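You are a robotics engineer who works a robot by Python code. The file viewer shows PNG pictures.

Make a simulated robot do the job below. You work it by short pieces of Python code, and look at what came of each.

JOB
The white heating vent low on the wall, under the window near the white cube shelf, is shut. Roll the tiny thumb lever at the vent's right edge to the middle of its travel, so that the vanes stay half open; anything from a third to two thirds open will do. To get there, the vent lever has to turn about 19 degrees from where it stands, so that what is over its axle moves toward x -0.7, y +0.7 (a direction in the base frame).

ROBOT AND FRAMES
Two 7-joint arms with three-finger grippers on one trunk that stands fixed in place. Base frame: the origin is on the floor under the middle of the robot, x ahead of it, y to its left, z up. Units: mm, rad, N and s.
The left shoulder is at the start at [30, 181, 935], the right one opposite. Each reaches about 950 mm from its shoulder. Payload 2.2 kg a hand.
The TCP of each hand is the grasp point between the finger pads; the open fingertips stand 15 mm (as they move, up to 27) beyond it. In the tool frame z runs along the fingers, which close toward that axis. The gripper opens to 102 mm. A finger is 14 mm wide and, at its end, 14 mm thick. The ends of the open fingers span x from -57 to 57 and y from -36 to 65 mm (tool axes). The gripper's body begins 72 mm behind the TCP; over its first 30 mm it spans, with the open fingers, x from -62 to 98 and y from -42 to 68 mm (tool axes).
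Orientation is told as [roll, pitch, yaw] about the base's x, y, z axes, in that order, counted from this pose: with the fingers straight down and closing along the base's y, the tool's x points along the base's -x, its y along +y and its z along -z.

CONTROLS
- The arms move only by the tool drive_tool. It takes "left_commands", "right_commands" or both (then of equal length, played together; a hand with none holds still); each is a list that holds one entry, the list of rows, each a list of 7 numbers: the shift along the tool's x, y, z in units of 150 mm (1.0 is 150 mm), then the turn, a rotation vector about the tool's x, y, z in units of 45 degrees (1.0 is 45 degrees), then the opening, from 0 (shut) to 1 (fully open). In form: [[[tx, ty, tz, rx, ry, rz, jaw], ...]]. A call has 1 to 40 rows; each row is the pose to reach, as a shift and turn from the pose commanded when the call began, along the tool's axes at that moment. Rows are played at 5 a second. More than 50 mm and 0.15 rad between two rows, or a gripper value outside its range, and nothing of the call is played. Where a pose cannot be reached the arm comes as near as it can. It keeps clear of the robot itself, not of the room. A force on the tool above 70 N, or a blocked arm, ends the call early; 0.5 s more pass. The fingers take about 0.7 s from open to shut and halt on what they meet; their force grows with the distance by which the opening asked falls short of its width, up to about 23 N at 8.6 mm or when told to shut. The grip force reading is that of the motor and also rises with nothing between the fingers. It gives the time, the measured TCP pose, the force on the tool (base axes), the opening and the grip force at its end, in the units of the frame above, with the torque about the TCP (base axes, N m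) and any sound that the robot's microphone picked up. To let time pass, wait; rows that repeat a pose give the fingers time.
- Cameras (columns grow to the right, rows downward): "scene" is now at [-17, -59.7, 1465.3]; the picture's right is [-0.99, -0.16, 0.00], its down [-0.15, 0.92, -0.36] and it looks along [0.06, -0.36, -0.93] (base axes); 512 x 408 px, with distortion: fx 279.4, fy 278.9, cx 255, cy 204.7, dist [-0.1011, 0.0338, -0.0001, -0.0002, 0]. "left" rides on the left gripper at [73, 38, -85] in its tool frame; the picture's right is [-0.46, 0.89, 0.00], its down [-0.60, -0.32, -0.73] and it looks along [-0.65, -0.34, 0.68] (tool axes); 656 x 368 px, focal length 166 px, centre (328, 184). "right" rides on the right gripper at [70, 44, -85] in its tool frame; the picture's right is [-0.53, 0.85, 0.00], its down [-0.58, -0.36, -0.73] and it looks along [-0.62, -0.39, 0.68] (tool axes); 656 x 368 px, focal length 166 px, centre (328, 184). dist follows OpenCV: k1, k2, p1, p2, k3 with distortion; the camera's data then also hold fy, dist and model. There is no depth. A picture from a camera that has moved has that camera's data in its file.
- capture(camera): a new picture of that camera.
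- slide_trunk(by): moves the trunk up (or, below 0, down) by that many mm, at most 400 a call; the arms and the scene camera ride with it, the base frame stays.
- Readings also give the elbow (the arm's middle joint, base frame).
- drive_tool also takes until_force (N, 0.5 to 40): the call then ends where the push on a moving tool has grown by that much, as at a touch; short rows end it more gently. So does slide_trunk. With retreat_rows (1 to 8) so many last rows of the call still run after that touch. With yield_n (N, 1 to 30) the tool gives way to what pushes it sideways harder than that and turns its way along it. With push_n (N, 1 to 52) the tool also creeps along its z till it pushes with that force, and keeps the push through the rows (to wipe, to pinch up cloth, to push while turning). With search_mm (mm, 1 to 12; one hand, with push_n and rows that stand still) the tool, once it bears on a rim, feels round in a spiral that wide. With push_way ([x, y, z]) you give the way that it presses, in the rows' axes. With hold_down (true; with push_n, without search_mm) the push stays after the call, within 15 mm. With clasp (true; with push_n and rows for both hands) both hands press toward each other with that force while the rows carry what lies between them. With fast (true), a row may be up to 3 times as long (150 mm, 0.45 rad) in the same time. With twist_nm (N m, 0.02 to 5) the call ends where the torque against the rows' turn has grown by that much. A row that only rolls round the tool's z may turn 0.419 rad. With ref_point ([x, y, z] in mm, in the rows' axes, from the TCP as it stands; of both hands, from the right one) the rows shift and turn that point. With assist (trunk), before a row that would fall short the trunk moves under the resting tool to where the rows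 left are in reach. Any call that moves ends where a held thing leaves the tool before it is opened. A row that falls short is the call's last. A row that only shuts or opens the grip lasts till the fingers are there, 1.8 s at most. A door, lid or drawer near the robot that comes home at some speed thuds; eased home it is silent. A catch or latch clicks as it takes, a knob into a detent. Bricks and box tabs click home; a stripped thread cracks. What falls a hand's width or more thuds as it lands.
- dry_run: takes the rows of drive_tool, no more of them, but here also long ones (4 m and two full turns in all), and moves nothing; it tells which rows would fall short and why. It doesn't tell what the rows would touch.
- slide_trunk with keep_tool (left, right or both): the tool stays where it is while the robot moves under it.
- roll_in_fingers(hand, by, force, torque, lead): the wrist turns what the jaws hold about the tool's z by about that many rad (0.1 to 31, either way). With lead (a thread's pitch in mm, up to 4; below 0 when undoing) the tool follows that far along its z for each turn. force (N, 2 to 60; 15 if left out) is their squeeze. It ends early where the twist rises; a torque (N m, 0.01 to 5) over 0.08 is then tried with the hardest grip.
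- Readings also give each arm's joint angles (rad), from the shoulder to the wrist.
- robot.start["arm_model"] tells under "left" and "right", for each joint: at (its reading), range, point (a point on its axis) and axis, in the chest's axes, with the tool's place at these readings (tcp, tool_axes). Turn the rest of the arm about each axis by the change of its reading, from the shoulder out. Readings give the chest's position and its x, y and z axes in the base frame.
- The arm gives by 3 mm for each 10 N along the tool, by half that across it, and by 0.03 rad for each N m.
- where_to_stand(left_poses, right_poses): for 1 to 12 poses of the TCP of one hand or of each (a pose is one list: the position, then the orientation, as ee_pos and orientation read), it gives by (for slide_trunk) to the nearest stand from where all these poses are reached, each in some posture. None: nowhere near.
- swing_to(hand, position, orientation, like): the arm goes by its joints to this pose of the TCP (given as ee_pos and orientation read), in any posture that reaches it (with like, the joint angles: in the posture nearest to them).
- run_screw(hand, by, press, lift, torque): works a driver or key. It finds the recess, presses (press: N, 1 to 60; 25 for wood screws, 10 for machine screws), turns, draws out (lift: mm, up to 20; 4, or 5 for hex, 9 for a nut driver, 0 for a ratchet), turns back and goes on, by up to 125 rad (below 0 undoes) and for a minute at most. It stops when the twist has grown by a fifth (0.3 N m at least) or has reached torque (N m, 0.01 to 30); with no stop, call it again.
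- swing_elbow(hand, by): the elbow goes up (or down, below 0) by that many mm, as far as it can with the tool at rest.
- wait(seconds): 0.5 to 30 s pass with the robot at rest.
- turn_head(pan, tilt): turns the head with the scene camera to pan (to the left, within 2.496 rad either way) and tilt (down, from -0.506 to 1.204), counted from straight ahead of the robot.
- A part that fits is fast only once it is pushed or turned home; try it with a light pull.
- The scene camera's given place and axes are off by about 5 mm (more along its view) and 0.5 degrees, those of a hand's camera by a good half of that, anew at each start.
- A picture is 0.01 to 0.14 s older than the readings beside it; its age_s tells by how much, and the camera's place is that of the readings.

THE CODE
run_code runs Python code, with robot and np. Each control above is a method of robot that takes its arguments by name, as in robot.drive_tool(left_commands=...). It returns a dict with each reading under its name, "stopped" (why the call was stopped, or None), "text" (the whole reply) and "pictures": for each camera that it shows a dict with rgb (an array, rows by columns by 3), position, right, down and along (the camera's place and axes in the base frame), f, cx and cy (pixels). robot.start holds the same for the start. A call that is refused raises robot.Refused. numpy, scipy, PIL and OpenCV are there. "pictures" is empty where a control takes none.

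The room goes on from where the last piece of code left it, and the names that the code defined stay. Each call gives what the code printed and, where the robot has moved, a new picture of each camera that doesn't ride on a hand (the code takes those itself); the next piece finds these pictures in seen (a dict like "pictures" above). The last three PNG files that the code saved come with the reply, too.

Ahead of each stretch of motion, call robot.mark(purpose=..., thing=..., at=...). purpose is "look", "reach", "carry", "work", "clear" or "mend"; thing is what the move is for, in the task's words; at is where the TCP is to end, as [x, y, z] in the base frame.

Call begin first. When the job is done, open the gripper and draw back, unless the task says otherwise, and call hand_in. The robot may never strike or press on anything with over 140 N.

Request:
begin()

```text
The code runs in /workdir/runs/start0.
clock: 0.0
left_ee_pos: [492.0, -42.6, 440.7]
left_orientation: [0.002, 0.002, -0.001]
left_wrist_force: [0.1, -0.1, 1.0]
left_wrist_torque: [0.01, -0.01, 0.04]
left_grip_width: 100.1
left_finger_force: 0.0
left_joint angles: [-0.253, 1.405, 0.079, 1.47, -0.909, 0.433, 1.129]
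left_elbow: [393.8, 98.0, 978.5]
right_ee_pos: [128.4, -479.6, 374.3]
right_orientation: [0.001, 0.0, -0.002]
right_wrist_force: [0.2, -0.6, -0.5]
right_wrist_torque: [-0.01, -0.01, 0.0]
right_grip_width: 99.5
right_finger_force: 0.0
right_joint angles: [1.325, 0.773, 0.618, 1.621, 0.374, -0.227, -1.703]
right_elbow: [106.5, -517.5, 950.6]
trunk travel left (down, up): [-19.0, 521.0]
chest position: [1.8, -2.2, 932.8]
chest axes: [[1.0, 0.0002, -0.0025], [-0.0002, 1.0, 0.0022], [0.0025, -0.0022, 1.0]]
head pan, tilt: [-1.407, 1.201]
at 0 s; pictures: scene
```

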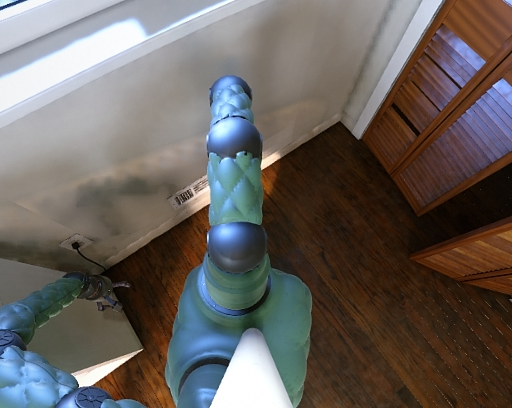

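```python
from PIL import Image
import json
print(robot.start.keys())
print(json.dumps(robot.start['arm_model'],default=str))
P={}
for c in ['scene','left','right']:
    r=robot.capture(camera=c)
    p=r['pictures'][c];P[c]=p
    print(c,{k:v for k,v in p.items() if k!='rgb'})
    im=Image.fromarray(p['rgb']); im=im.resize((im.width*2,im.height*2),Image.LANCZOS); im.save(c+'.png')
print(r['text'])
```

```text
dict_keys(['stopped', 'text', 'clock', 'left_ee_pos', 'left_orientation', 'left_wrist_force', 'left_wrist_torque', 'left_grip_width', 'left_finger_force', 'left_joint angles', 'left_elbow', 'right_ee_pos', 'right_orientation', 'right_wrist_force', 'right_wrist_torque', 'right_grip_width', 'right_finger_force', 'right_joint angles', 'right_elbow', 'trunk travel left (down, up)', 'chest position', 'chest axes', 'head pan, tilt', 'pictures', 'arm_model'])
{"left": {"at": [-0.25307, 1.40499, 0.07941, 1.46974, -0.90914, 0.43302, 1.12993], "range": [[-2.25147, 2.25147], [-1.46608, 2.05949], [-0.45379, 1.65806], [0.03491, 2.56563], [-2.86234, 2.86234], [-2.00713, 2.00713], [-3.00197, 3.00197]], "point": [[28.1, 125.5, -156.2], [27.7, 183.3, 1.0], [206.3, 150.6, 46.4], [390.1, 98.5, 42.9], [446.4, 49.8, -47.3], [489.3, -40.2, -260.1], [489.6, -40.4, -330.1]], "axis": [[-0.0023, 0.345, 0.9386], [0.2513, 0.9087, -0.3334], [0.2513, 0.9087, -0.3334], [0.2513, 0.9087, -0.3334], [-0.1827, 0.3828, 0.9056], [0.9044, 0.4268, 0.0021], [-0.004, 0.0035, 1.0]], "slides": [false, false, false, false, false, false, false], "tcp": [490.3, -41.0, -488.6], "tool_axes": [[-1.0, -0.0001, -0.004], [-0.0001, 1.0, -0.0035], [0.004, -0.0035, -1.0]]}, "right": {"at": [1.32558, 0.77336, 0.61785, 1.62106, 0.37315, -0.22742, -1.70431], "range": [[-2.25147, 2.25147], [-1.46608, 2.05949], [-0.45379, 1.65806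], [0.03491, 2.56563], [-2.86234, 2.86234], [-2.00713, 2.00713], [-3.00197, 3.00197]], "point": [[28.1, -122.1, -155.7], [27.7, -179.2, 1.8], [59.2, -344.1, 84.6], [105.8, -516.9, 17.8], [118.7, -528.6, -97.8], [126.6, -476.8, -326.9], [126.9, -477.1, -396.9]], "axis": [[0.0023, 0.3408, -0.9401], [0.9699, 0.2283, 0.0852], [0.9699, 0.2283, 0.0852], [0.9699, 0.2283, 0.0852], [0.0338, 0.2203, -0.9749], [0.9911, -0.1331, 0.0043], [0.0039, -0.0033, -1.0]], "slides": [false, false, false, false, false, false, false], "tcp": [127.5, -477.6, -555.4], "tool_axes": [[-1.0, 0.0, -0.0039], [0.0, 1.0, -0.0033], [0.0039, -0.0033, -1.0]]}}
scene {'position': array([ -17. ,  -59.7, 1465.3]), 'right': array([-0.9866, -0.1629,  0.0021]), 'down': array([-0.1527,  0.9204, -0.3599]), 'along': array([ 0.0567, -0.3555, -0.933 ]), 'f': 279.4, 'cx': 255.0, 'cy': 204.7, 'fy': 278.9, 'dist': array([-1.011e-01,  3.380e-02, -1.000e-04, -2.000e-04,  0.000e+00]), 'model': 'radial', 'age_s': 0.127}
left {'position': array([418.9,  -4.6, 525.3]), 'right': array([0.4653, 0.8851, 0.0017]), 'down': array([ 0.6038, -0.3188,  0.7306]), 'along': array([ 0.6473, -0.3389, -0.6828]), 'f': 166.5, 'cx': 328.0, 'cy': 184.0, 'age_s': 0.137}
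right {'position': array([  58.9, -435.5,  458.4]), 'right': array([5.349e-01, 8.449e-01, 2.000e-04]), 'down': array([ 0.5775, -0.3657,  0.7299]), 'along': array([ 0.6168, -0.3903, -0.6835]), 'f': 166.5, 'cx': 328.0, 'cy': 184.0, 'age_s': 0.121}
taken
at 0 s; pictures: scene.png, left.png, right.png
```

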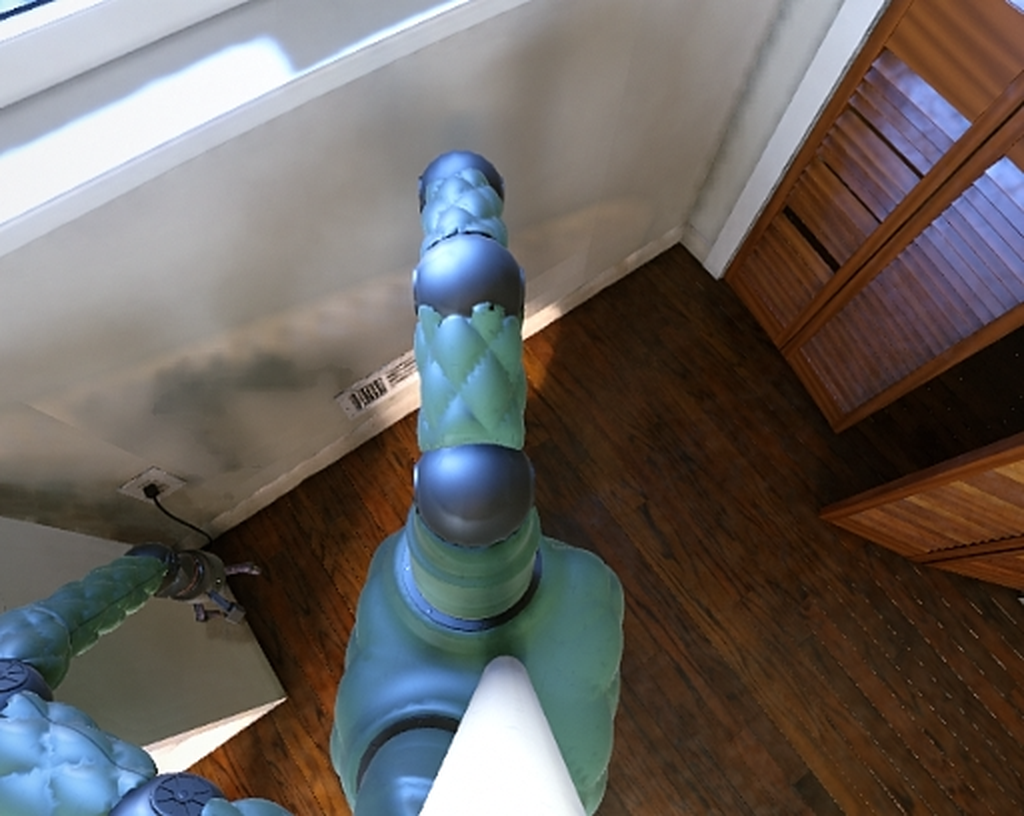

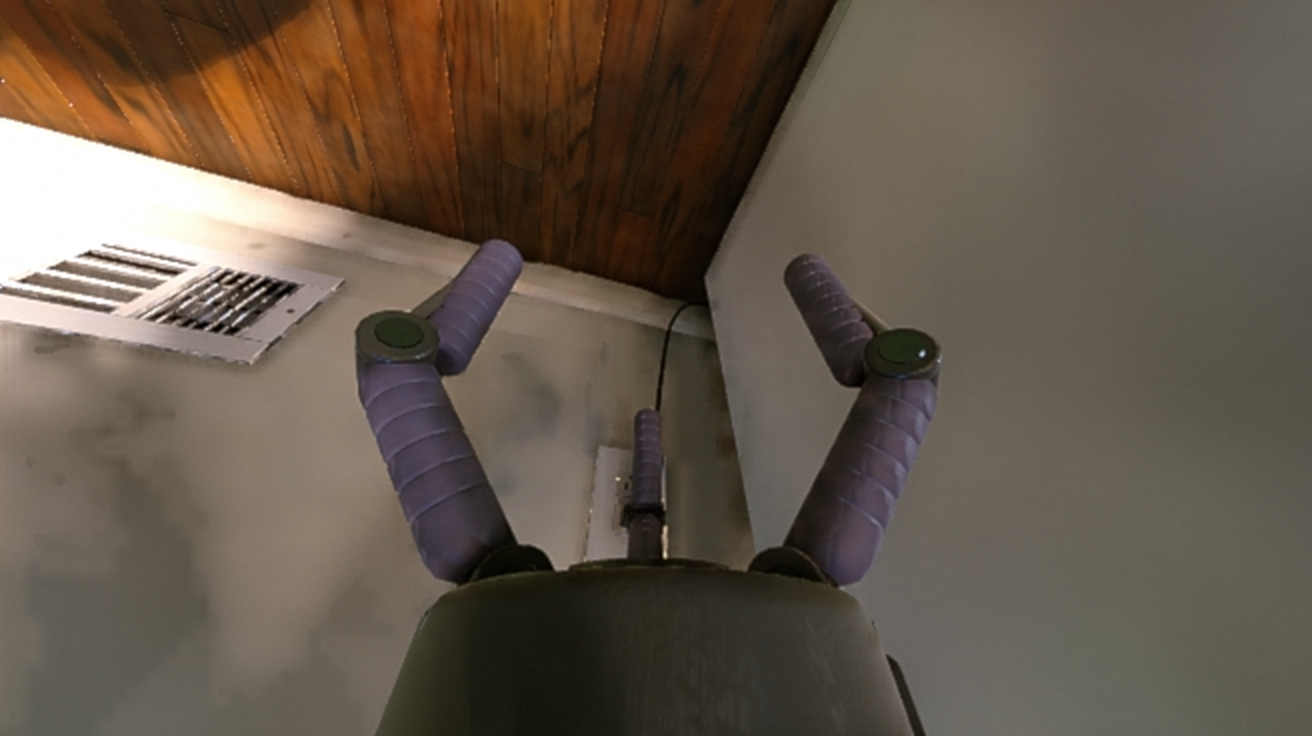

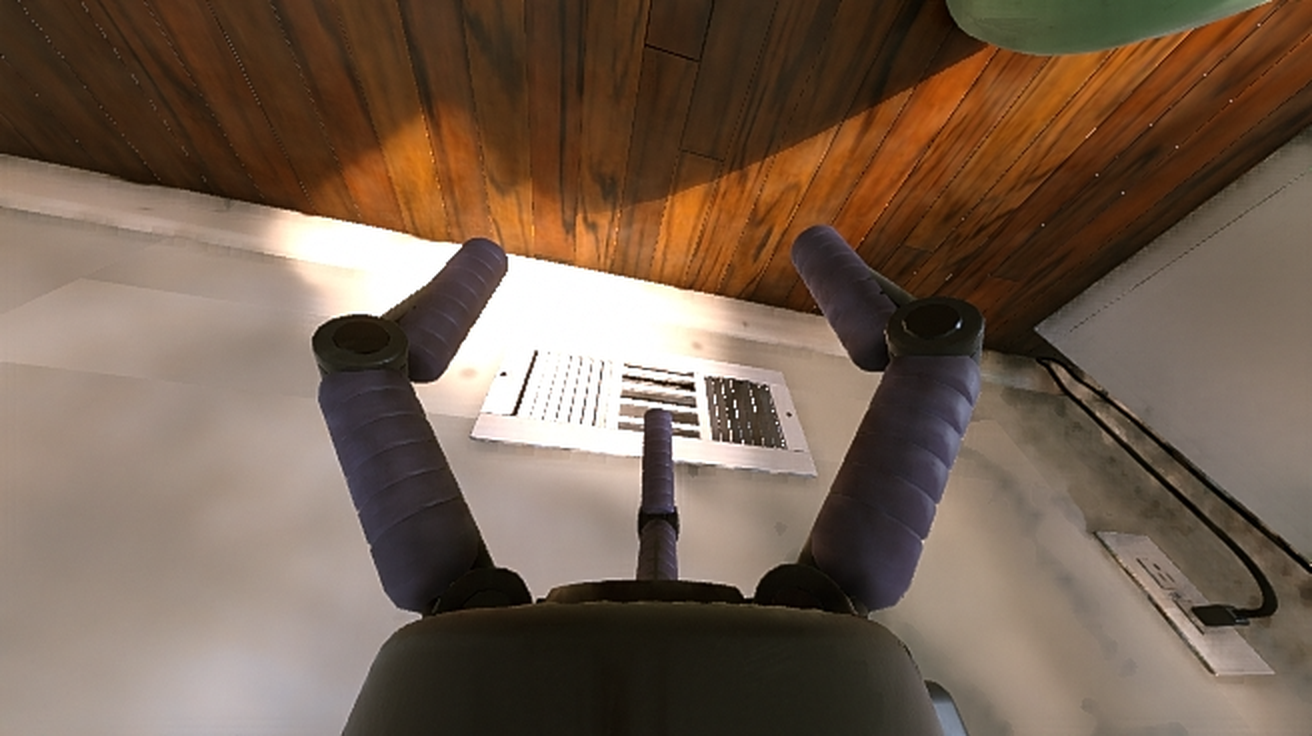

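```python
import cv2
def crop(p,box,s,name,rot=False,gamma=1):
    a=p['rgb']
    if gamma!=1: a=(255*(a/255.)**gamma).astype(np.uint8)
    im=Image.fromarray(a).crop(box); im=im.resize((im.width*s,im.height*s),Image.BICUBIC)
    if rot: im=im.rotate(180)
    im.save(name)
def ray(p,u,v):
    if 'dist' in p:
        K=np.array([[p['f'],0,p['cx']],[0,p['fy'],p['cy']],[0,0,1]])
        x,y=cv2.undistortPoints(np.array([[[u,v]]],float),K,np.array(p['dist']))[0,0]
    else: x=(u-p['cx'])/p['f'];y=(v-p['cy'])/p['f']
    d=p['along']+x*p['right']+y*p['down']
    return np.array(p['position']),d/np.linalg.norm(d)
def hit(p,u,v,n,c):
    o,d=ray(p,u,v);n=np.array(n);return o+d*(c-o@n)/(d@n)
def tri(*rs):
    A=np.zeros((3,3));b=np.zeros(3)
    for o,d in rs:
        M=np.eye(3)-np.outer(d,d);A+=M;b+=M@o
    x=np.linalg.solve(A,b)
    return x,[np.linalg.norm(np.cross(x-o,d)) for o,d in rs]
def proj(p,X):
    d=np.array(X)-p['position'];z=d@p['along'];x=d@p['right']/z;y=d@p['down']/z
    if 'dist' in p:
        k=p['dist'];r2=x*x+y*y;s=1+k[0]*r2+k[1]*r2*r2
        return np.array([p['cx']+p['f']*x*s,p['cy']+p['fy']*y*s])
    return np.array([p['cx']+p['f']*x,p['cy']+p['f']*y])
crop(P['right'],(220,155,420,255),6,'a.png',gamma=2)
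crop(P['left'],(0,100,200,200),6,'b.png')
crop(P['scene'],(150,150,250,230),10,'c.png')
for u,v in [(0,77),(100,97),(200,117),(300,136),(400,154),(500,174)]: print(hit(P['right'],u,v,[0,0,1],0))
for u,v in [(0,58),(100,86),(200,111),(300,137)]: print(hit(P['left'],u,v,[0,0,1],0))
for u,v in [(110,268),(200,210),(280,158),(340,121)]: print(hit(P['scene'],u,v,[0,0,1],0))
```

```text
[ -262.37435013 -1158.99202274     0.        ]
[-1.20744820e+02 -1.01914697e+03 -5.68434189e-14]
[  46.32955043 -854.17766105    0.        ]
[ 243.68462789 -654.43452098    0.        ]
[ 477.4336442  -412.46316633    0.        ]
[ 774.23092944 -117.46843129    0.        ]
[ 110.99704306 -785.22111429    0.        ]
[ 256.26397102 -646.78631303    0.        ]
[ 431.90280646 -464.59667793    0.        ]
[ 654.34861139 -239.54343336    0.        ]
[ 7.72853168e+02 -1.35734496e+02 -2.27373675e-13]
[ 370.63180478 -536.1665106     0.        ]
[ -27.49163337 -941.23977614    0.        ]
[ -377.49891483 -1284.2209837      0.        ]
at 0 s; pictures: a.png, b.png, c.png
```

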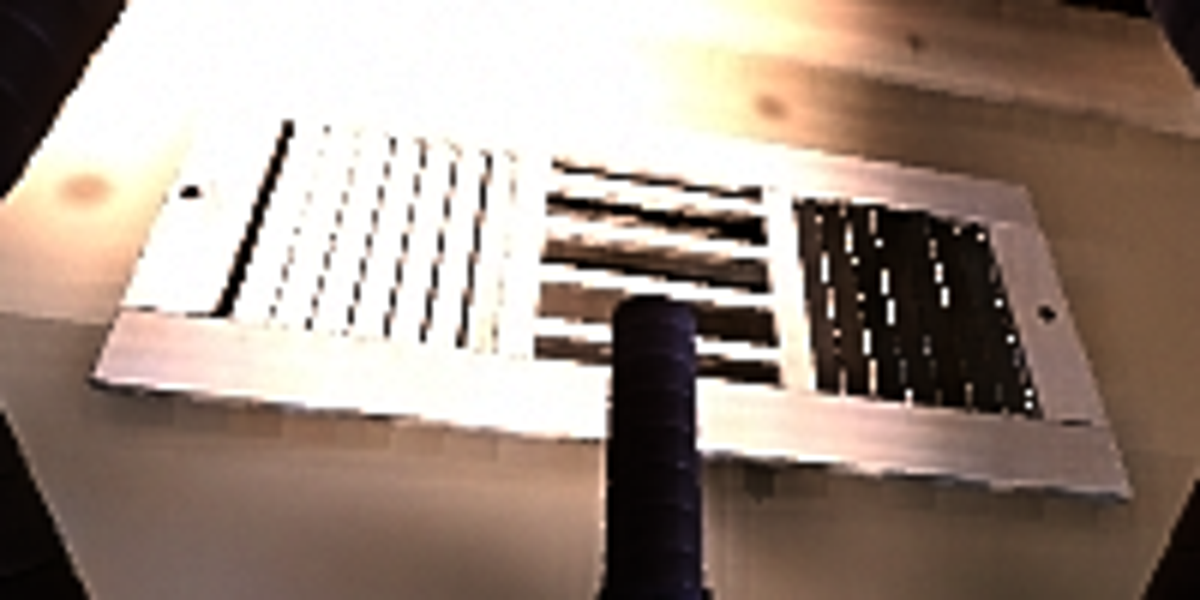

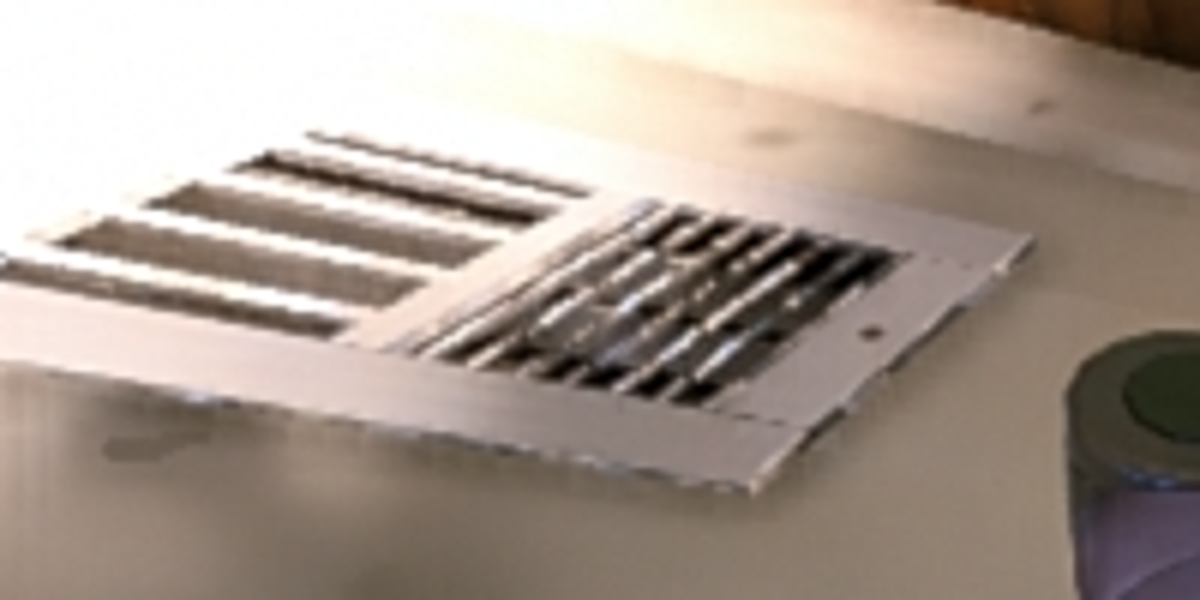

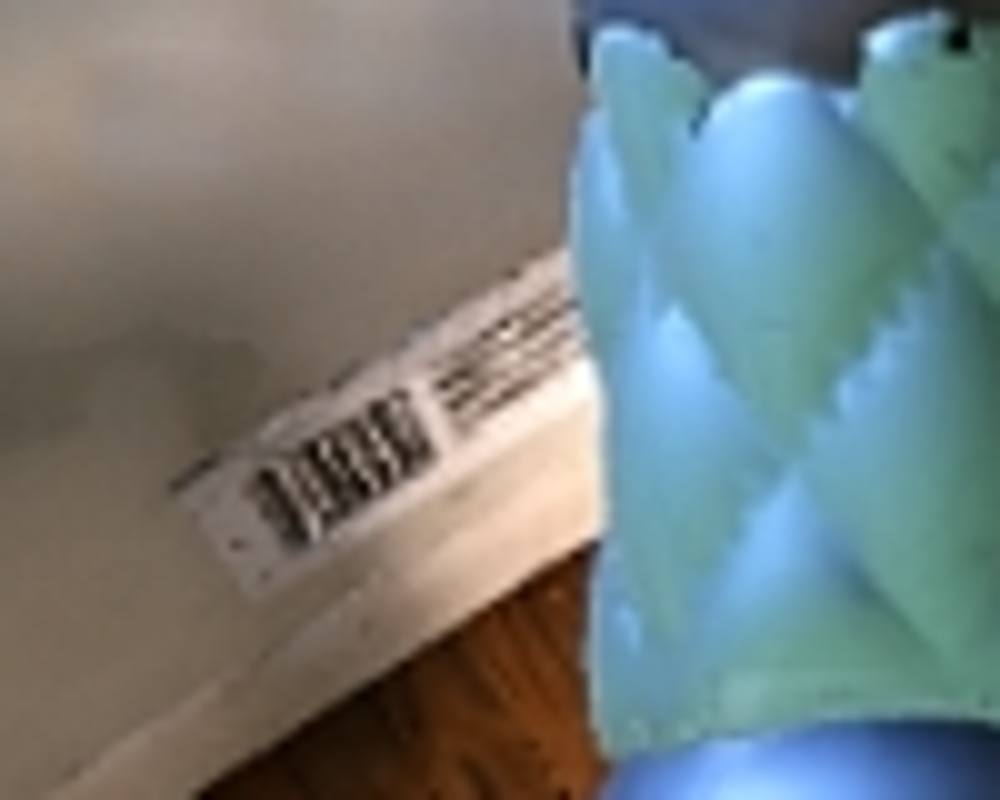

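```python
def R_(u,v): return ray(P['right'],220+u/6-.5,155+v/6-.5)
def L_(u,v): return ray(P['left'],u/6-.5,100+v/6-.5)
def S_(u,v): return ray(P['scene'],150+u/10-.5,150+v/10-.5)
N=np.array([1,-1,0])/2**.5; T=np.array([-1,-1,0])/2**.5; Z=np.array([0,0,1.])
W=np.array([T,N,Z])
np.set_printoptions(precision=3,suppress=True)
for nm,rs in dict(screw=[R_(1047,313),L_(872,331),S_(237,544)],screw2=[R_(1047,313),L_(872,331)],tl=[R_(1130,492),L_(752,487)],bl=[R_(1025,186),L_(1034,236)],m1=[R_(762,186),L_(597,193)],m2=[R_(552,156),L_(305,131)]).items():
    x,e=tri(*rs);print(nm,x,W@x,e)
for c in (635,640,645):
  print(c)
  for u,v in [(190,190),(90,380),(290,120),(220,315),(1047,313),(1130,492),(1025,186)]:
    x=hit(P['right'],220+u/6-.5,155+v/6-.5,N,c);print(x,W@x)
crop(P['right'],(228,165,288,230),16,'a.png',gamma=5,rot=True)
```

```text
screw [ 437.536 -476.322  219.243] [ 27.426 646.195 219.243] [np.float64(4.739128100471151), np.float64(7.741880053562678), np.float64(10.85553741091459)]
screw2 [ 430.034 -478.327  219.083] [ 34.148 642.308 219.083] [np.float64(0.4302476418833669), np.float64(0.43024764188329173)]
tl [ 441.252 -471.859  294.053] [ 21.642 645.667 294.053] [np.float64(0.13671469529335734), np.float64(0.13671469529321084)]
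bl [ 439.273 -471.172  145.109] [ 22.556 643.782 145.109] [np.float64(0.16616876922409102), np.float64(0.16616876922408658)]
m1 [ 348.108 -563.137  172.873] [152.049 644.347 172.873] [np.float64(1.4722248995904879), np.float64(1.4722248995904936)]
m2 [ 287.233 -628.631  170.556] [241.405 647.613 170.556] [np.float64(1.0726840864061817), np.float64(1.0726840864060385)]
635
[ 189.971 -708.055  224.337] [366.341 635.    224.337]
[ 186.431 -711.594  301.02 ] [371.346 635.    301.02 ]
[ 206.875 -691.15   183.628] [342.434 635.    183.628]
[ 206.807 -691.219  273.356] [342.531 635.    273.356]
[ 420.606 -477.42   225.599] [ 40.174 635.    225.599]
[ 427.432 -470.594  300.124] [ 30.52  635.    300.124]
[ 427.847 -470.178  154.697] [ 29.932 635.    154.697]
640
[ 192.267 -712.83   220.236] [368.093 640.    220.236]
[ 188.666 -716.431  298.263] [373.187 640.    298.263]
[ 209.468 -695.629  178.814] [343.768 640.    178.814]
[ 209.398 -695.699  270.114] [343.867 640.    270.114]
[ 426.942 -478.155  221.52 ] [ 36.213 640.    221.52 ]
[ 433.888 -471.209  297.352] [ 26.39  640.    297.352]
[ 434.311 -470.786  149.376] [ 25.792 640.    149.376]
645
[ 194.563 -717.604  216.136] [369.846 645.    216.136]
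[ 190.9   -721.268  295.506] [375.027 645.    295.506]
[ 212.06  -700.108  174.   ] [345.102 645.    174.   ]
[ 211.989 -700.179  266.872] [345.202 645.    266.872]
[ 433.279 -478.889  217.442] [ 32.251 645.    217.442]
[ 440.344 -471.823  294.579] [ 22.259 645.    294.579]
[ 440.774 -471.393  144.055] [ 21.651 645.    144.055]
at 0 s; pictures: a.png
```

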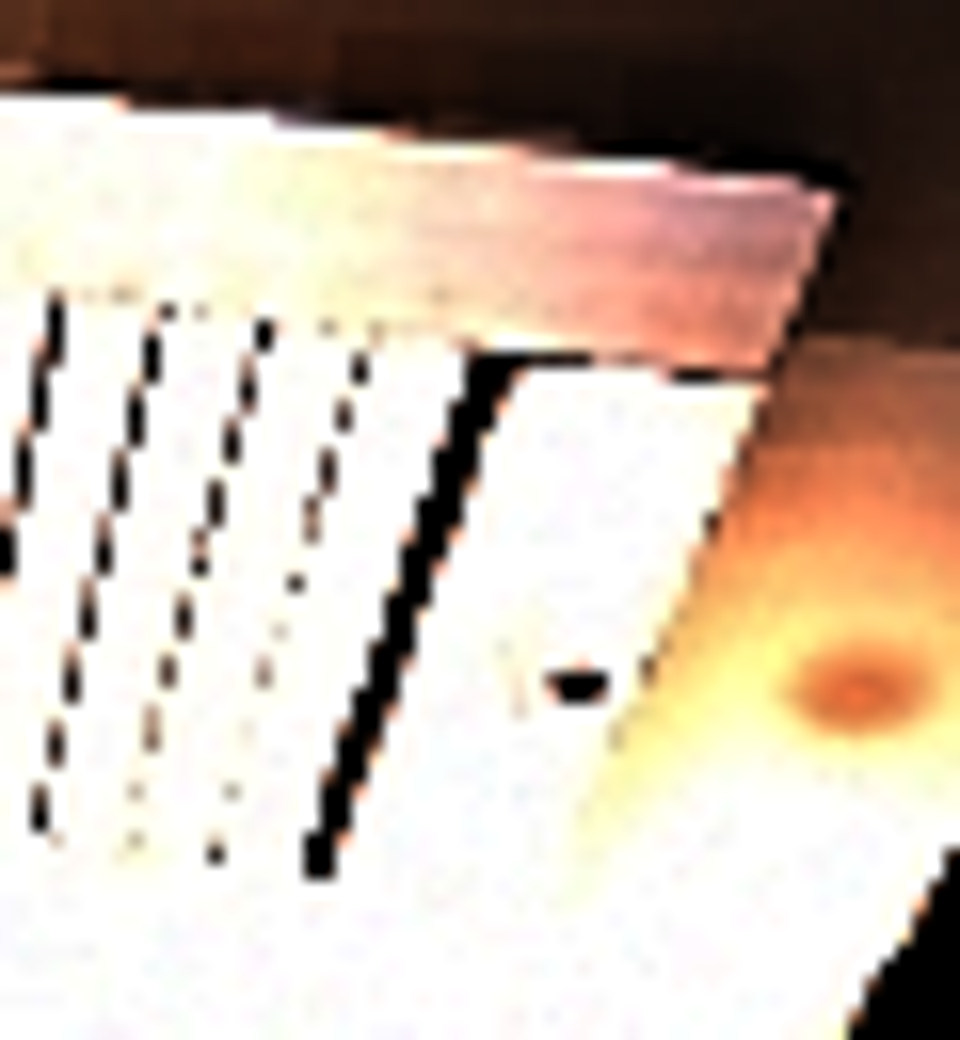

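```python
from scipy.spatial.transform import Rotation as Ro
R0=np.diag([-1.,1,-1])
def o2R(o): return Ro.from_euler('xyz',o).as_matrix()@R0
def R2o(R): return Ro.from_matrix(R@R0).as_euler('xyz')
def toolR(pitch,roll=0):
    p=np.radians(pitch); z=np.cos(p)*N-np.sin(p)*Z; d=-np.sin(p)*N-np.cos(p)*Z
    Rr=np.array([d,np.cross(z,d),z]).T   # x = camera side (down)
    return Rr@Ro.from_euler('z',-30+roll,degrees=True).as_matrix()
cur=dict(p=np.array(robot.start['right_ee_pos'],float),R=o2R(robot.start['right_orientation']),j=1.0)
def mkrows(p,R,j,n,ease=True):
    dp=cur['R'].T@(np.array(p)-cur['p']); rv=Ro.from_matrix(cur['R'].T@R).as_rotvec()
    rows=[]
    for i in range(1,n+1):
        s=i/n
        if ease: s=.5-.5*np.cos(np.pi*s)
        rows.append([*(dp*s/150),*(rv*s/(np.pi/4)),cur['j']+(j-cur['j'])*s])
    return [[[float(x) for x in r] for r in rows]]
def w2b(t,n,z): return W.T@np.array([t,n,z],float)
for w,pt in [((315,560,240),45),((357,610,215),45),((357,610,205),35),((357,610,205),30)]:
    r=robot.dry_run(right_commands=mkrows(w2b(*w),toolR(pt),0.5,12));print(w,pt,r['text'])
print(toolR(45),R2o(toolR(45)))
```

```text
(315, 560, 240) 45 every row is in reach
(357, 610, 215) 45 every row is in reach
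(357, 610, 205) 35 every row is in reach
(357, 610, 205) 30 every row is in reach
[[-0.787  0.362  0.5  ]
 [ 0.079  0.862 -0.5  ]
 [-0.612 -0.354 -0.707]] [-0.464 -0.659 -0.101]
at 0 s; pictures: scene
```

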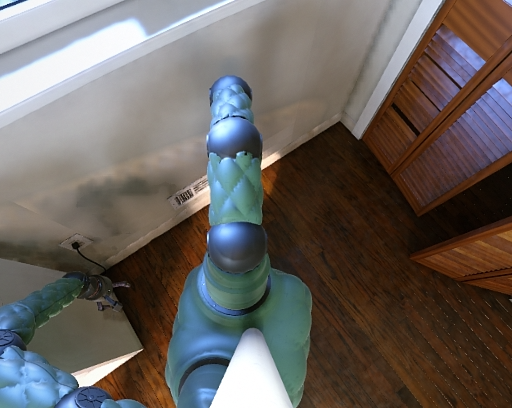

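```python
def go(w,R,j,n,ease=True,**kw):
    p=w2b(*w)
    r=robot.drive_tool(right_commands=mkrows(p,R,j,n,ease),**kw)
    if r['stopped']: cur.update(p=np.array(r['right_ee_pos'],float),R=o2R(r['right_orientation']),j=j)
    else: cur.update(p=p,R=R,j=j)
    print('stopped',r['stopped'],'w',W@np.array(r['right_ee_pos']),'F',W@np.array(r['right_wrist_force']),'ori err',Ro.from_matrix(R.T@o2R(r['right_orientation'])).as_rotvec(),'grip',r['right_grip_width'],r['right_finger_force'])
    return r
robot.mark(purpose='reach',thing='vent thumb lever',at=w2b(325,565,250).tolist())
r=go((325,565,250),toolR(45),0.8,12)
print(r['text'])
def cap(c='right'): return robot.capture(camera=c)['pictures'][c]
p1=cap();l1=cap('left')
crop(p1,(0,0,656,368),2,'a.png',rot=True)
u,v=proj(p1,w2b(357,640,220)).astype(int);print(u,v)
crop(p1,(u-50,v-50,u+50,v+50),10,'b.png',rot=True)
```

```text
stopped None w [322.936 564.483 250.3  ] F [-0.495  0.212 -0.9  ] ori err [ 0.002  0.002 -0.003] grip 80.2 0.0
clock: 3.6
left_ee_pos: [492.3, -43.0, 440.7]
left_orientation: [0.002, 0.002, -0.001]
left_wrist_force: [-0.4, 0.0, 0.2]
left_wrist_torque: [0.01, 0.01, 0.02]
left_grip_width: 100.1
left_finger_force: 0.0
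left_joint angles: [-0.253, 1.407, 0.079, 1.468, -0.904, 0.436, 1.124]
left_elbow: [391.2, 94.7, 977.3]
right_ee_pos: [170.8, -627.5, 250.3]
right_orientation: [-0.467, -0.656, -0.098]
right_wrist_force: [0.5, 0.2, -0.9]
right_wrist_torque: [-0.02, -0.01, 0.01]
right_grip_width: 80.2
right_finger_force: 0.0
right_joint angles: [1.517, 1.37, 0.501, 0.969, -0.686, -0.812, -0.593]
right_elbow: [49.4, -492.4, 766.7]
right joints allow a turn about the tool's z of: [3.665, -2.793]
trunk travel left (down, up): [-19.0, 521.0]
chest position: [1.6, -2.3, 932.8]
chest axes: [[1.0, 0.0, -0.0023], [0.0, 1.0, 0.0023], [0.0023, -0.0023, 1.0]]
head pan, tilt: [-1.407, 1.201]
300 149
at 4 s; pictures: scene, a.png, b.png
```

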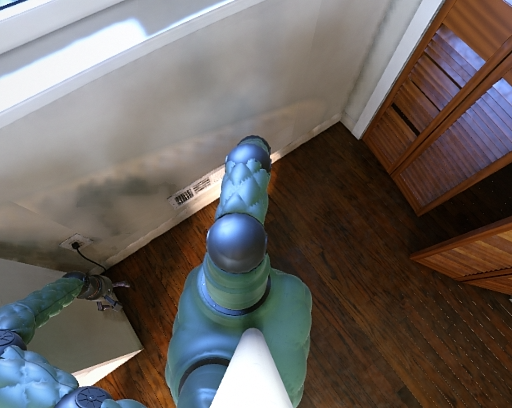

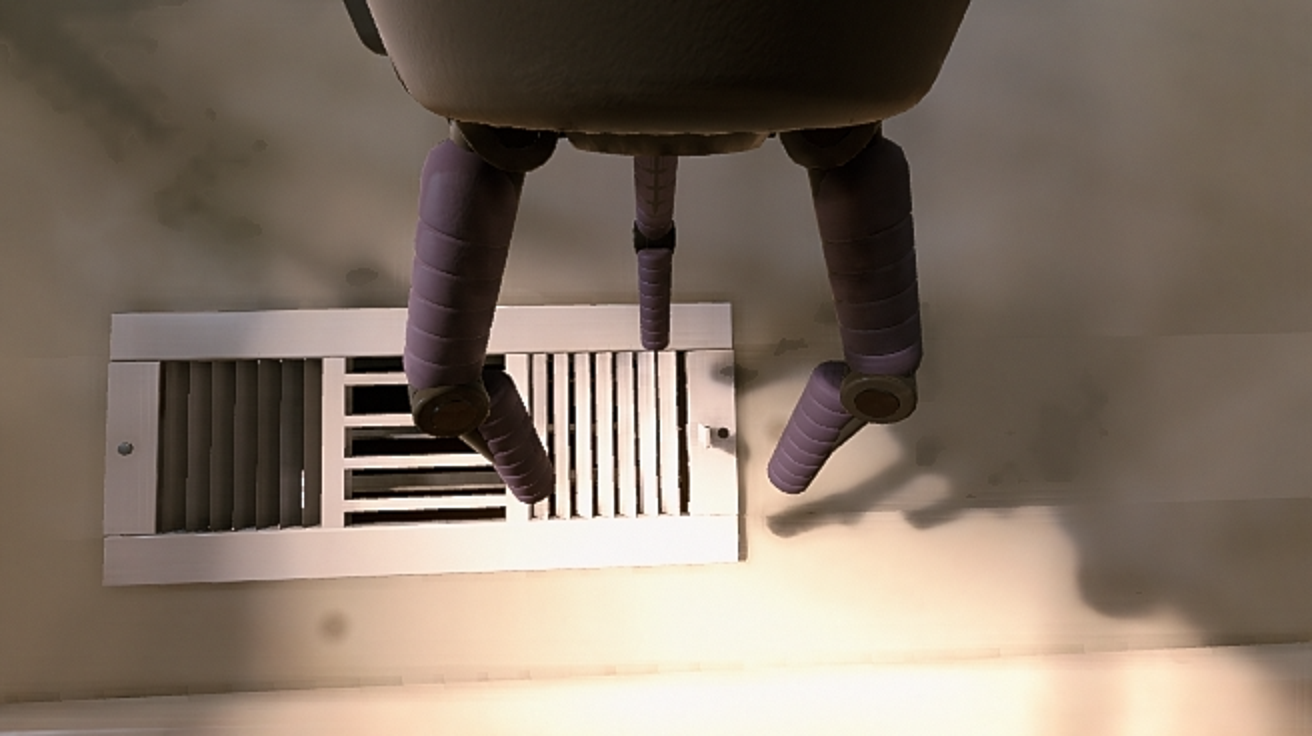

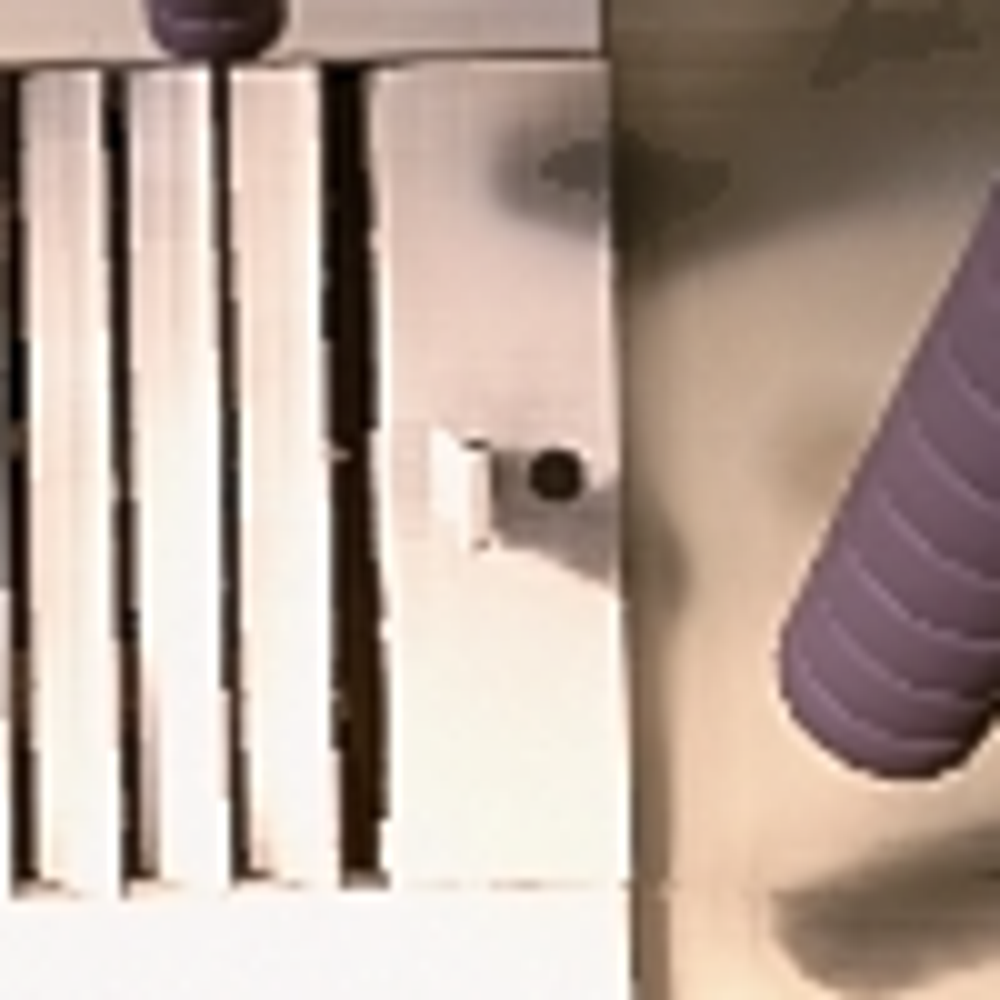

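```python
def capn(c='right',n=8):
    ps=[cap(c) for _ in range(n)]
    p=dict(ps[-1]);p['f32']=np.mean([q['rgb'].astype(float) for q in ps],0);p['rgb']=p['f32'].round().astype(np.uint8);return p
p1=capn();l1=capn('left')
from PIL import ImageDraw
def zoom(p,u,v,h,s,name,lo=0,hi=255,pts=(),grid=5,interp=cv2.INTER_CUBIC,rot=True):
    a=p.get('f32',p['rgb']).astype(np.float32)[v-h:v+h,u-h:u+h]
    a=cv2.resize(a,None,fx=s,fy=s,interpolation=interp)
    a=np.clip((a-lo)/(hi-lo)*255,0,255).astype(np.uint8)
    if rot:a=a[::-1,::-1]
    im=Image.fromarray(np.ascontiguousarray(a));d=ImageDraw.Draw(im)
    def m(x,y):
        X=(x-(u-h)+.5)*s;Y=(y-(v-h)+.5)*s
        return (2*h*s-X,2*h*s-Y) if rot else (X,Y)
    for x in range(u-h,u+h):
        if x%grid==0: X,_=m(x,0);d.line([X,0,X,12],fill='blue');d.text((X+2,12),str(x),fill='blue')
    for y in range(v-h,v+h):
        if y%grid==0: _,Y=m(0,y);d.line([0,Y,12,Y],fill='blue');d.text((14,Y-5),str(y),fill='blue')
    for q in pts:
        X,Y=m(*q);d.ellipse([X-3,Y-3,X+3,Y+3],fill='lime')
    im.save(name)
zoom(p1,301,150,16,30,'a.png',lo=150,hi=255)
zoom(p1,301,150,16,30,'b.png',lo=50,hi=255,interp=cv2.INTER_NEAREST)
print(W@p1['position'])
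def Q(x,y): return ray(p1,350-x/10-.5,199-y/10-.5)
def Qa(x,y): return ray(p1,656-x/2-.5,368-y/2-.5)
for nm,rs in dict(rscrew=[R_(190,190),Q(556,475)],tr=[R_(90,380),Qa(731,303)],lscrew=[R_(1047,313),L_(872,331),Qa(125,448)],tl=[R_(1130,492),L_(752,487),Qa(112,314)],ib=[R_(283,120),Q(388,888)]).items():
    x,e=tri(*rs);print(nm,W@x,np.array(e))
np.set_printoptions(linewidth=200)
print(p1['f32'][160:140:-1,310:296:-1,1].round().astype(int))
```

```text
[321.026 446.326 254.2  ]
rscrew [366.116 638.286 221.605] [1.335 1.335]
tr [373.118 641.365 297.525] [0.542 0.542]
lscrew [ 33.528 640.347 221.177] [2.034 1.355 1.995]
tl [ 21.08  643.206 296.036] [2.325 1.517 2.457]
ib [346.68  647.327 171.901] [1.638 1.638]
[[219 213 211 210 209 207 206 203 203 204 205 206 202 201]
 [221 216 213 213 208 208 206 202 202 198 201 202 196 196]
 [221 217 214 212 209 210 206 200 202 196 197 196 193 192]
 [221 218 218 216 209 204 206 203 206 200 194 193 192 195]
 [212 208 206 203 216 201 198 201 202 199 195 193 187 188]
 [214 212 209 204 240 240 206 208 217 201 196 194 187 190]
 [211 209 206 206 240 243 240 158  75 105 174 180 173 186]
 [212 215 214 203 241 242 244 242 230 180 103 115 120 134]
 [209 206 206 207 237 242 243 242 216 181  72  94 100 125]
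 [213 212 210 205 236 242 243 241 214 196  71  84  94 103]
 [210 211 210 206 235 242 242 242 211 201  71  87  97  97]
 [214 209 208 205 234 240 242 242 210 201  83  91 102 109]
 [218 215 214 213 240 242 242 242 210 200 109  90 100 103]
 [223 216 215 214 230 240 240 242 214 200 120  96  98  98]
 [226 222 221 220 228 230 232 241 214 198 120  98 111 115]
 [230 219 218 218 228 229 231 242 217 196 182 131 112 117]
 [235 229 227 228 230 229 226 240 179 144 223 162 143 141]
 [238 228 226 226 231 230 225 228 212 233 236 231 225 220]
 [240 230 228 228 232 229 226 229 227 229 230 230 229 226]
 [242 230 227 228 231 230 228 231 229 229 229 229 230 231]]
at 4 s; pictures: a.png, b.png
```

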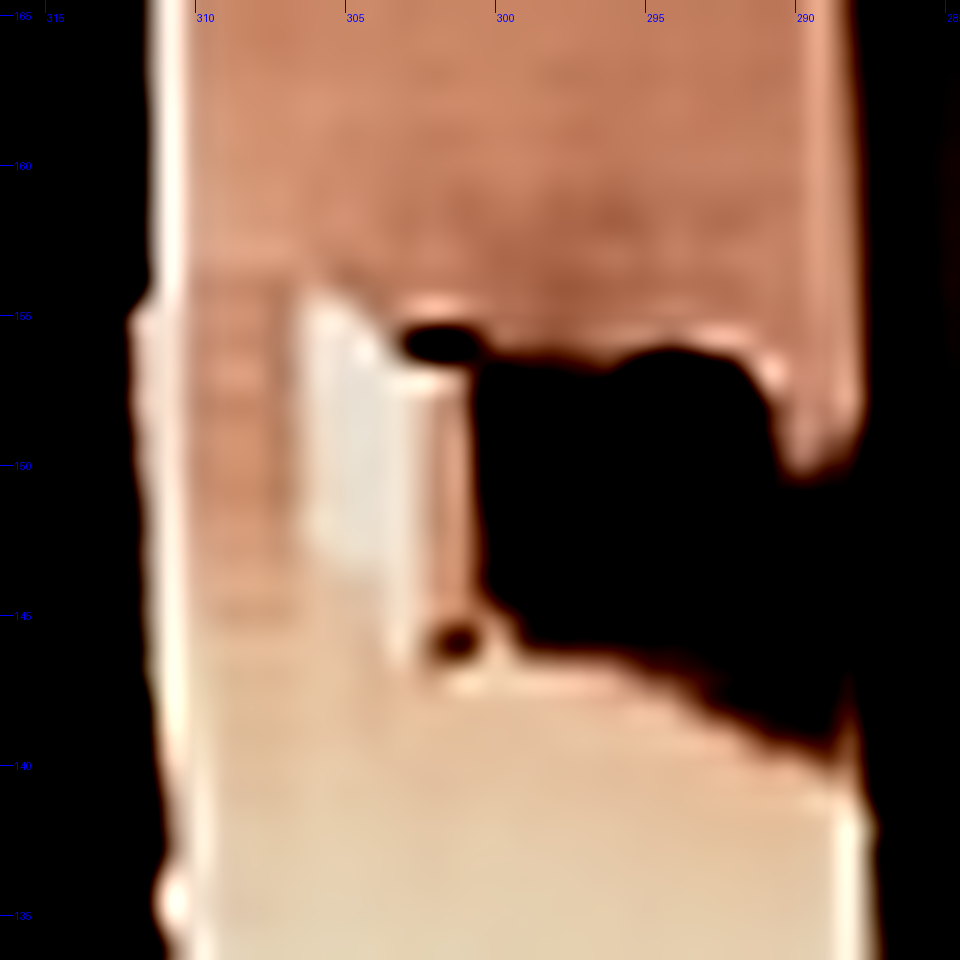

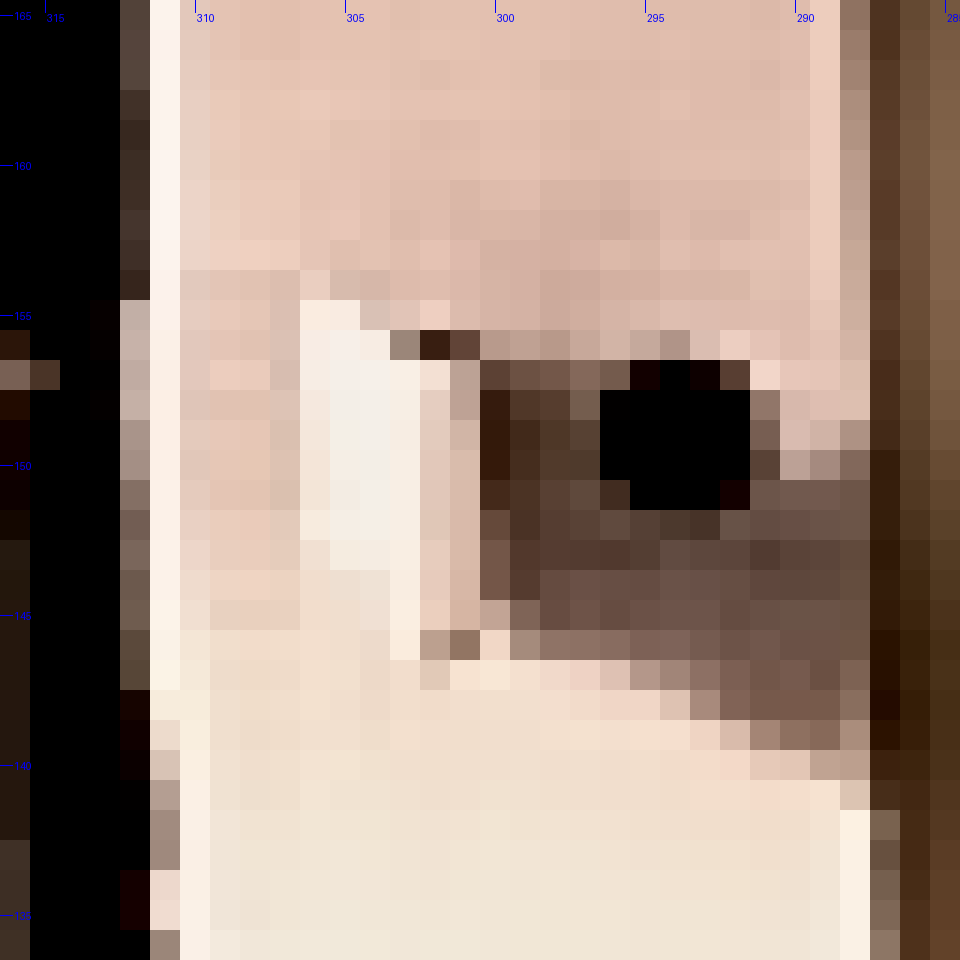

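```python
for c in (641,644):
    a=W@hit(p1,306.4,155.5,N,c);b=W@hit(p1,306.3,147.3,N,c);print('root',a,b,'screw',W@hit(p1,293.8,151,N,c-1))
    for uv in [(302.5,153.7),(302.4,143.7)]: print('tip',W@hit(p1,*uv,T,a[0]))
sc=capn('scene')
u,v=proj(sc,w2b(352,635,220)).astype(int)
zoom(sc,u,v,30,16,'a.png',rot=False,pts=[proj(sc,w2b(352,623,220))])
print(proj(l1,w2b(352,623,220)))
crop(l1,(0,100,200,200),6,'b.png',rot=True)
crop(p1,(380,85,520,205),8,'c.png',rot=True,gamma=0.6)
```

```text
root [350.876 641.    226.595] [350.715 641.    217.084] screw [365.277 640.    221.108]
tip [350.876 615.447 228.288]
tip [350.876 616.591 217.972]
root [351.336 644.    226.17 ] [351.173 644.    216.512] screw [365.962 643.    220.596]
tip [351.336 618.053 227.888]
tip [351.336 619.215 217.414]
[-76.526 103.521]
at 4 s; pictures: a.png, b.png, c.png
```

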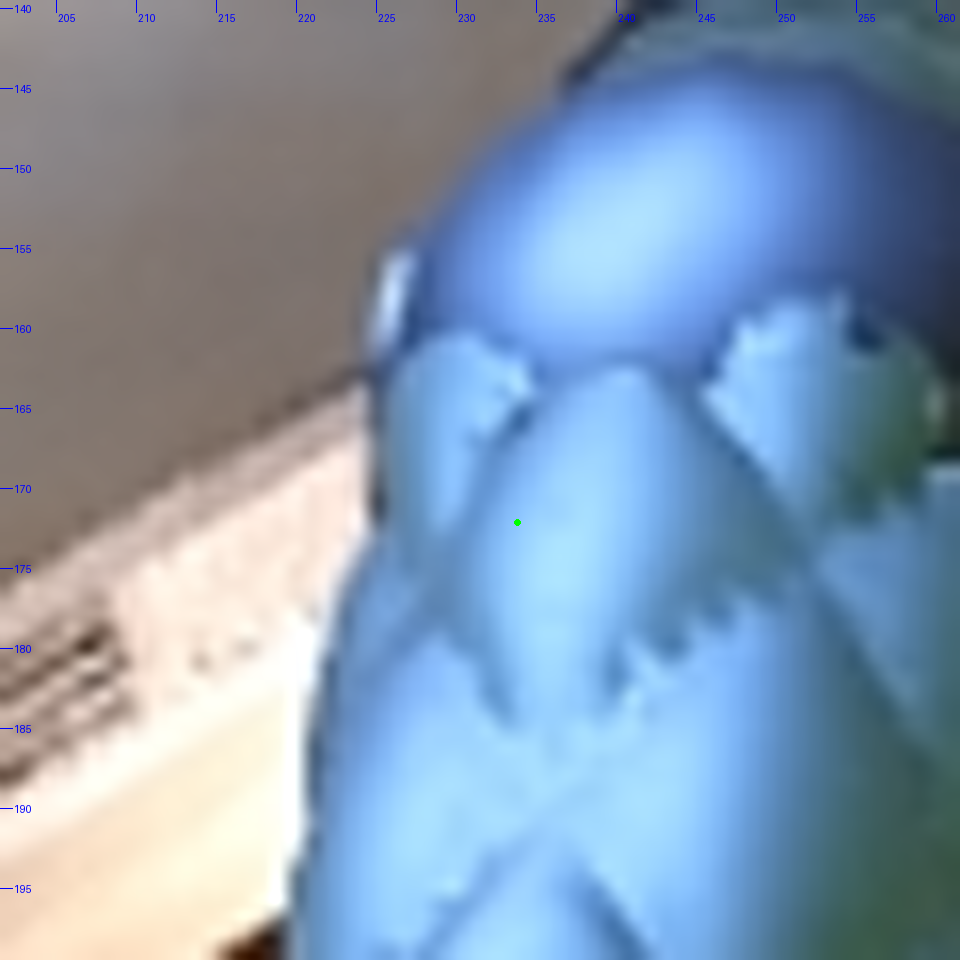

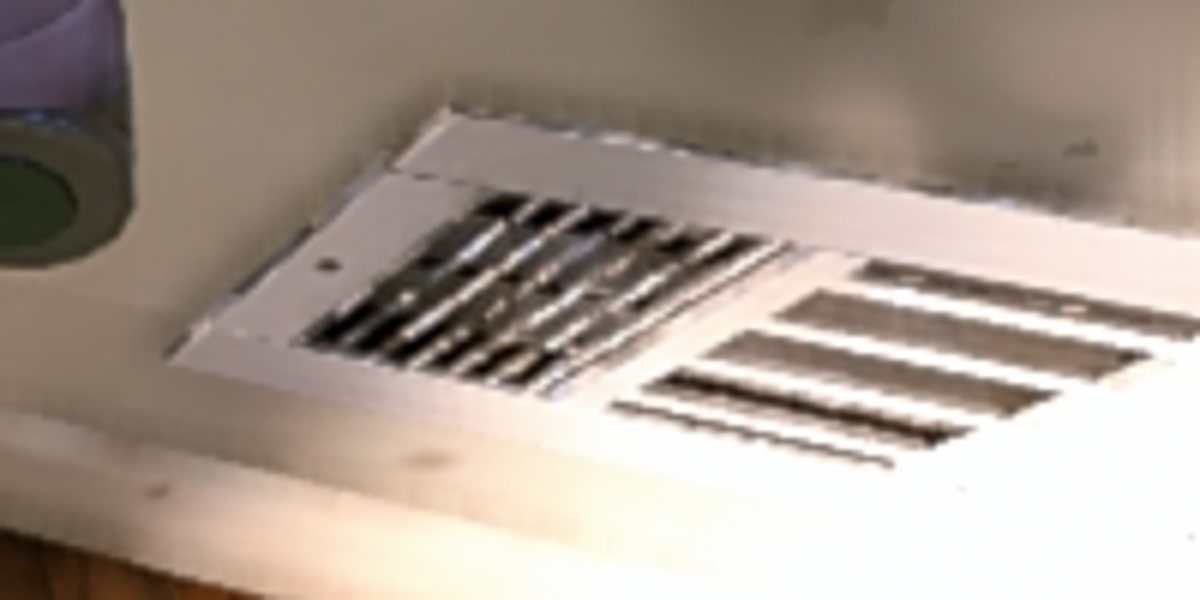

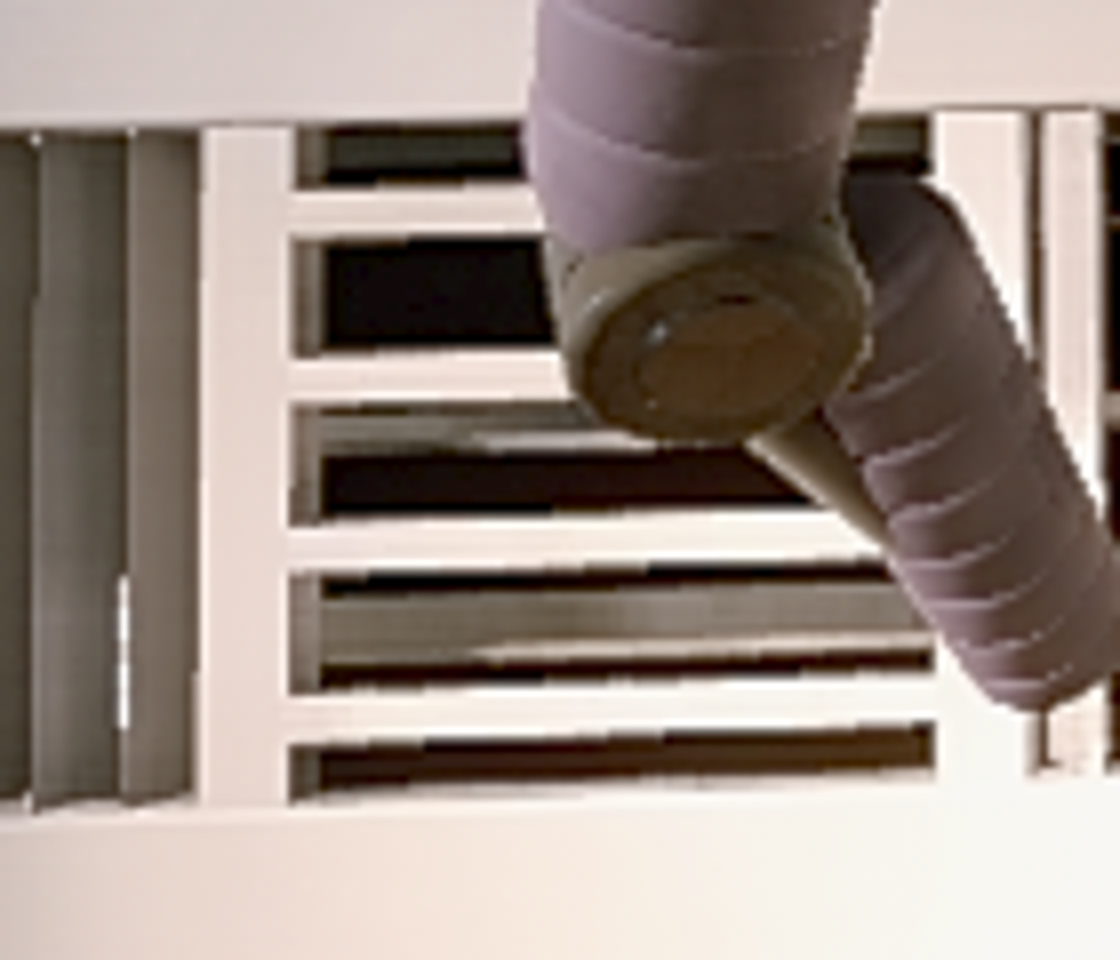

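```python
Rm=o2R(r['right_orientation']);pm=np.array(r['right_ee_pos'])
fd=np.array([np.cos(np.radians(210)),np.sin(np.radians(210)),0])
for p,uv,Rm_,pm_,rad in [(p1,(328,192.6),Rm,pm,47),(P['right'],(328.5,203.8),o2R(robot.start['right_orientation']),np.array(robot.start['right_ee_pos']),57)]:
    o,d=ray(p,*uv);o=Rm_.T@(o-pm_);d=Rm_.T@d
    for zc in (8,10,12,14,16,18):
        c=fd*rad+[0,0,zc];e=(c-o)-((c-o)@d)*d;print(rad,zc,e,np.linalg.norm(e))
def toolR2(pitch,roll,yaw): return Ro.from_euler('z',yaw,degrees=True).as_matrix()@toolR(pitch,roll)
tipc=fd*32+[0,0,19]
for pt,ro,ya in [(45,-28,15),(45,28,15),(50,-28,20)]:
    R=toolR2(pt,ro,ya);p=w2b(352.5,624,244)-R@tipc
    print(pt,ro,ya,'tcp',W@p,'cam',W@(p+R@[70,44,-85]),[W@(p+R@[32*np.cos(a),32*np.sin(a),19]) for a in np.radians([90,-30])])
    print(robot.dry_run(right_commands=mkrows(p-[0,0,25],R,0.5,8))['text'])
```

```text
47 8 [-7.277 -0.954 -7.902] 10.784758774445896
47 10 [-6.444 -0.428 -6.733] 9.329537015436628
47 12 [-5.61   0.098 -5.564] 7.902233174408684
47 14 [-4.777  0.624 -4.395] 6.521204373730096
47 16 [-3.943  1.151 -3.226] 5.22328564661138
47 18 [-3.11   1.677 -2.057] 4.088411492150061
57 8 [-5.019 -1.253 -6.695] 8.460121939409607
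57 10 [-4.21  -0.747 -5.396] 6.884248341346232
57 12 [-3.401 -0.24  -4.097] 5.329855366842452
57 14 [-2.592  0.266 -2.798] 3.823233219157899
57 16 [-1.783  0.772 -1.499] 2.4540043347899827
57 18 [-0.974  1.278 -0.201] 1.619392883998749
45 -28 15 tcp [375.659 595.613 237.456] cam [439.652 496.065 244.946] [array([360.769, 585.666, 204.832]), array([403.277, 616.105, 223.231])]
every row is in reach
45 28 15 tcp [346.637 587.836 237.456] cam [335.162 470.201 247.007] [array([312.473, 591.774, 223.231]), array([364.506, 586.667, 204.832])]
every row is in reach
50 -28 20 tcp [378.197 597.323 240.393] cam [450.252 504.747 257.678] [array([365.195, 583.465, 208.395]), array([404.364, 618.933, 225.121])]
every row is in reach
at 4 s; pictures: scene
```

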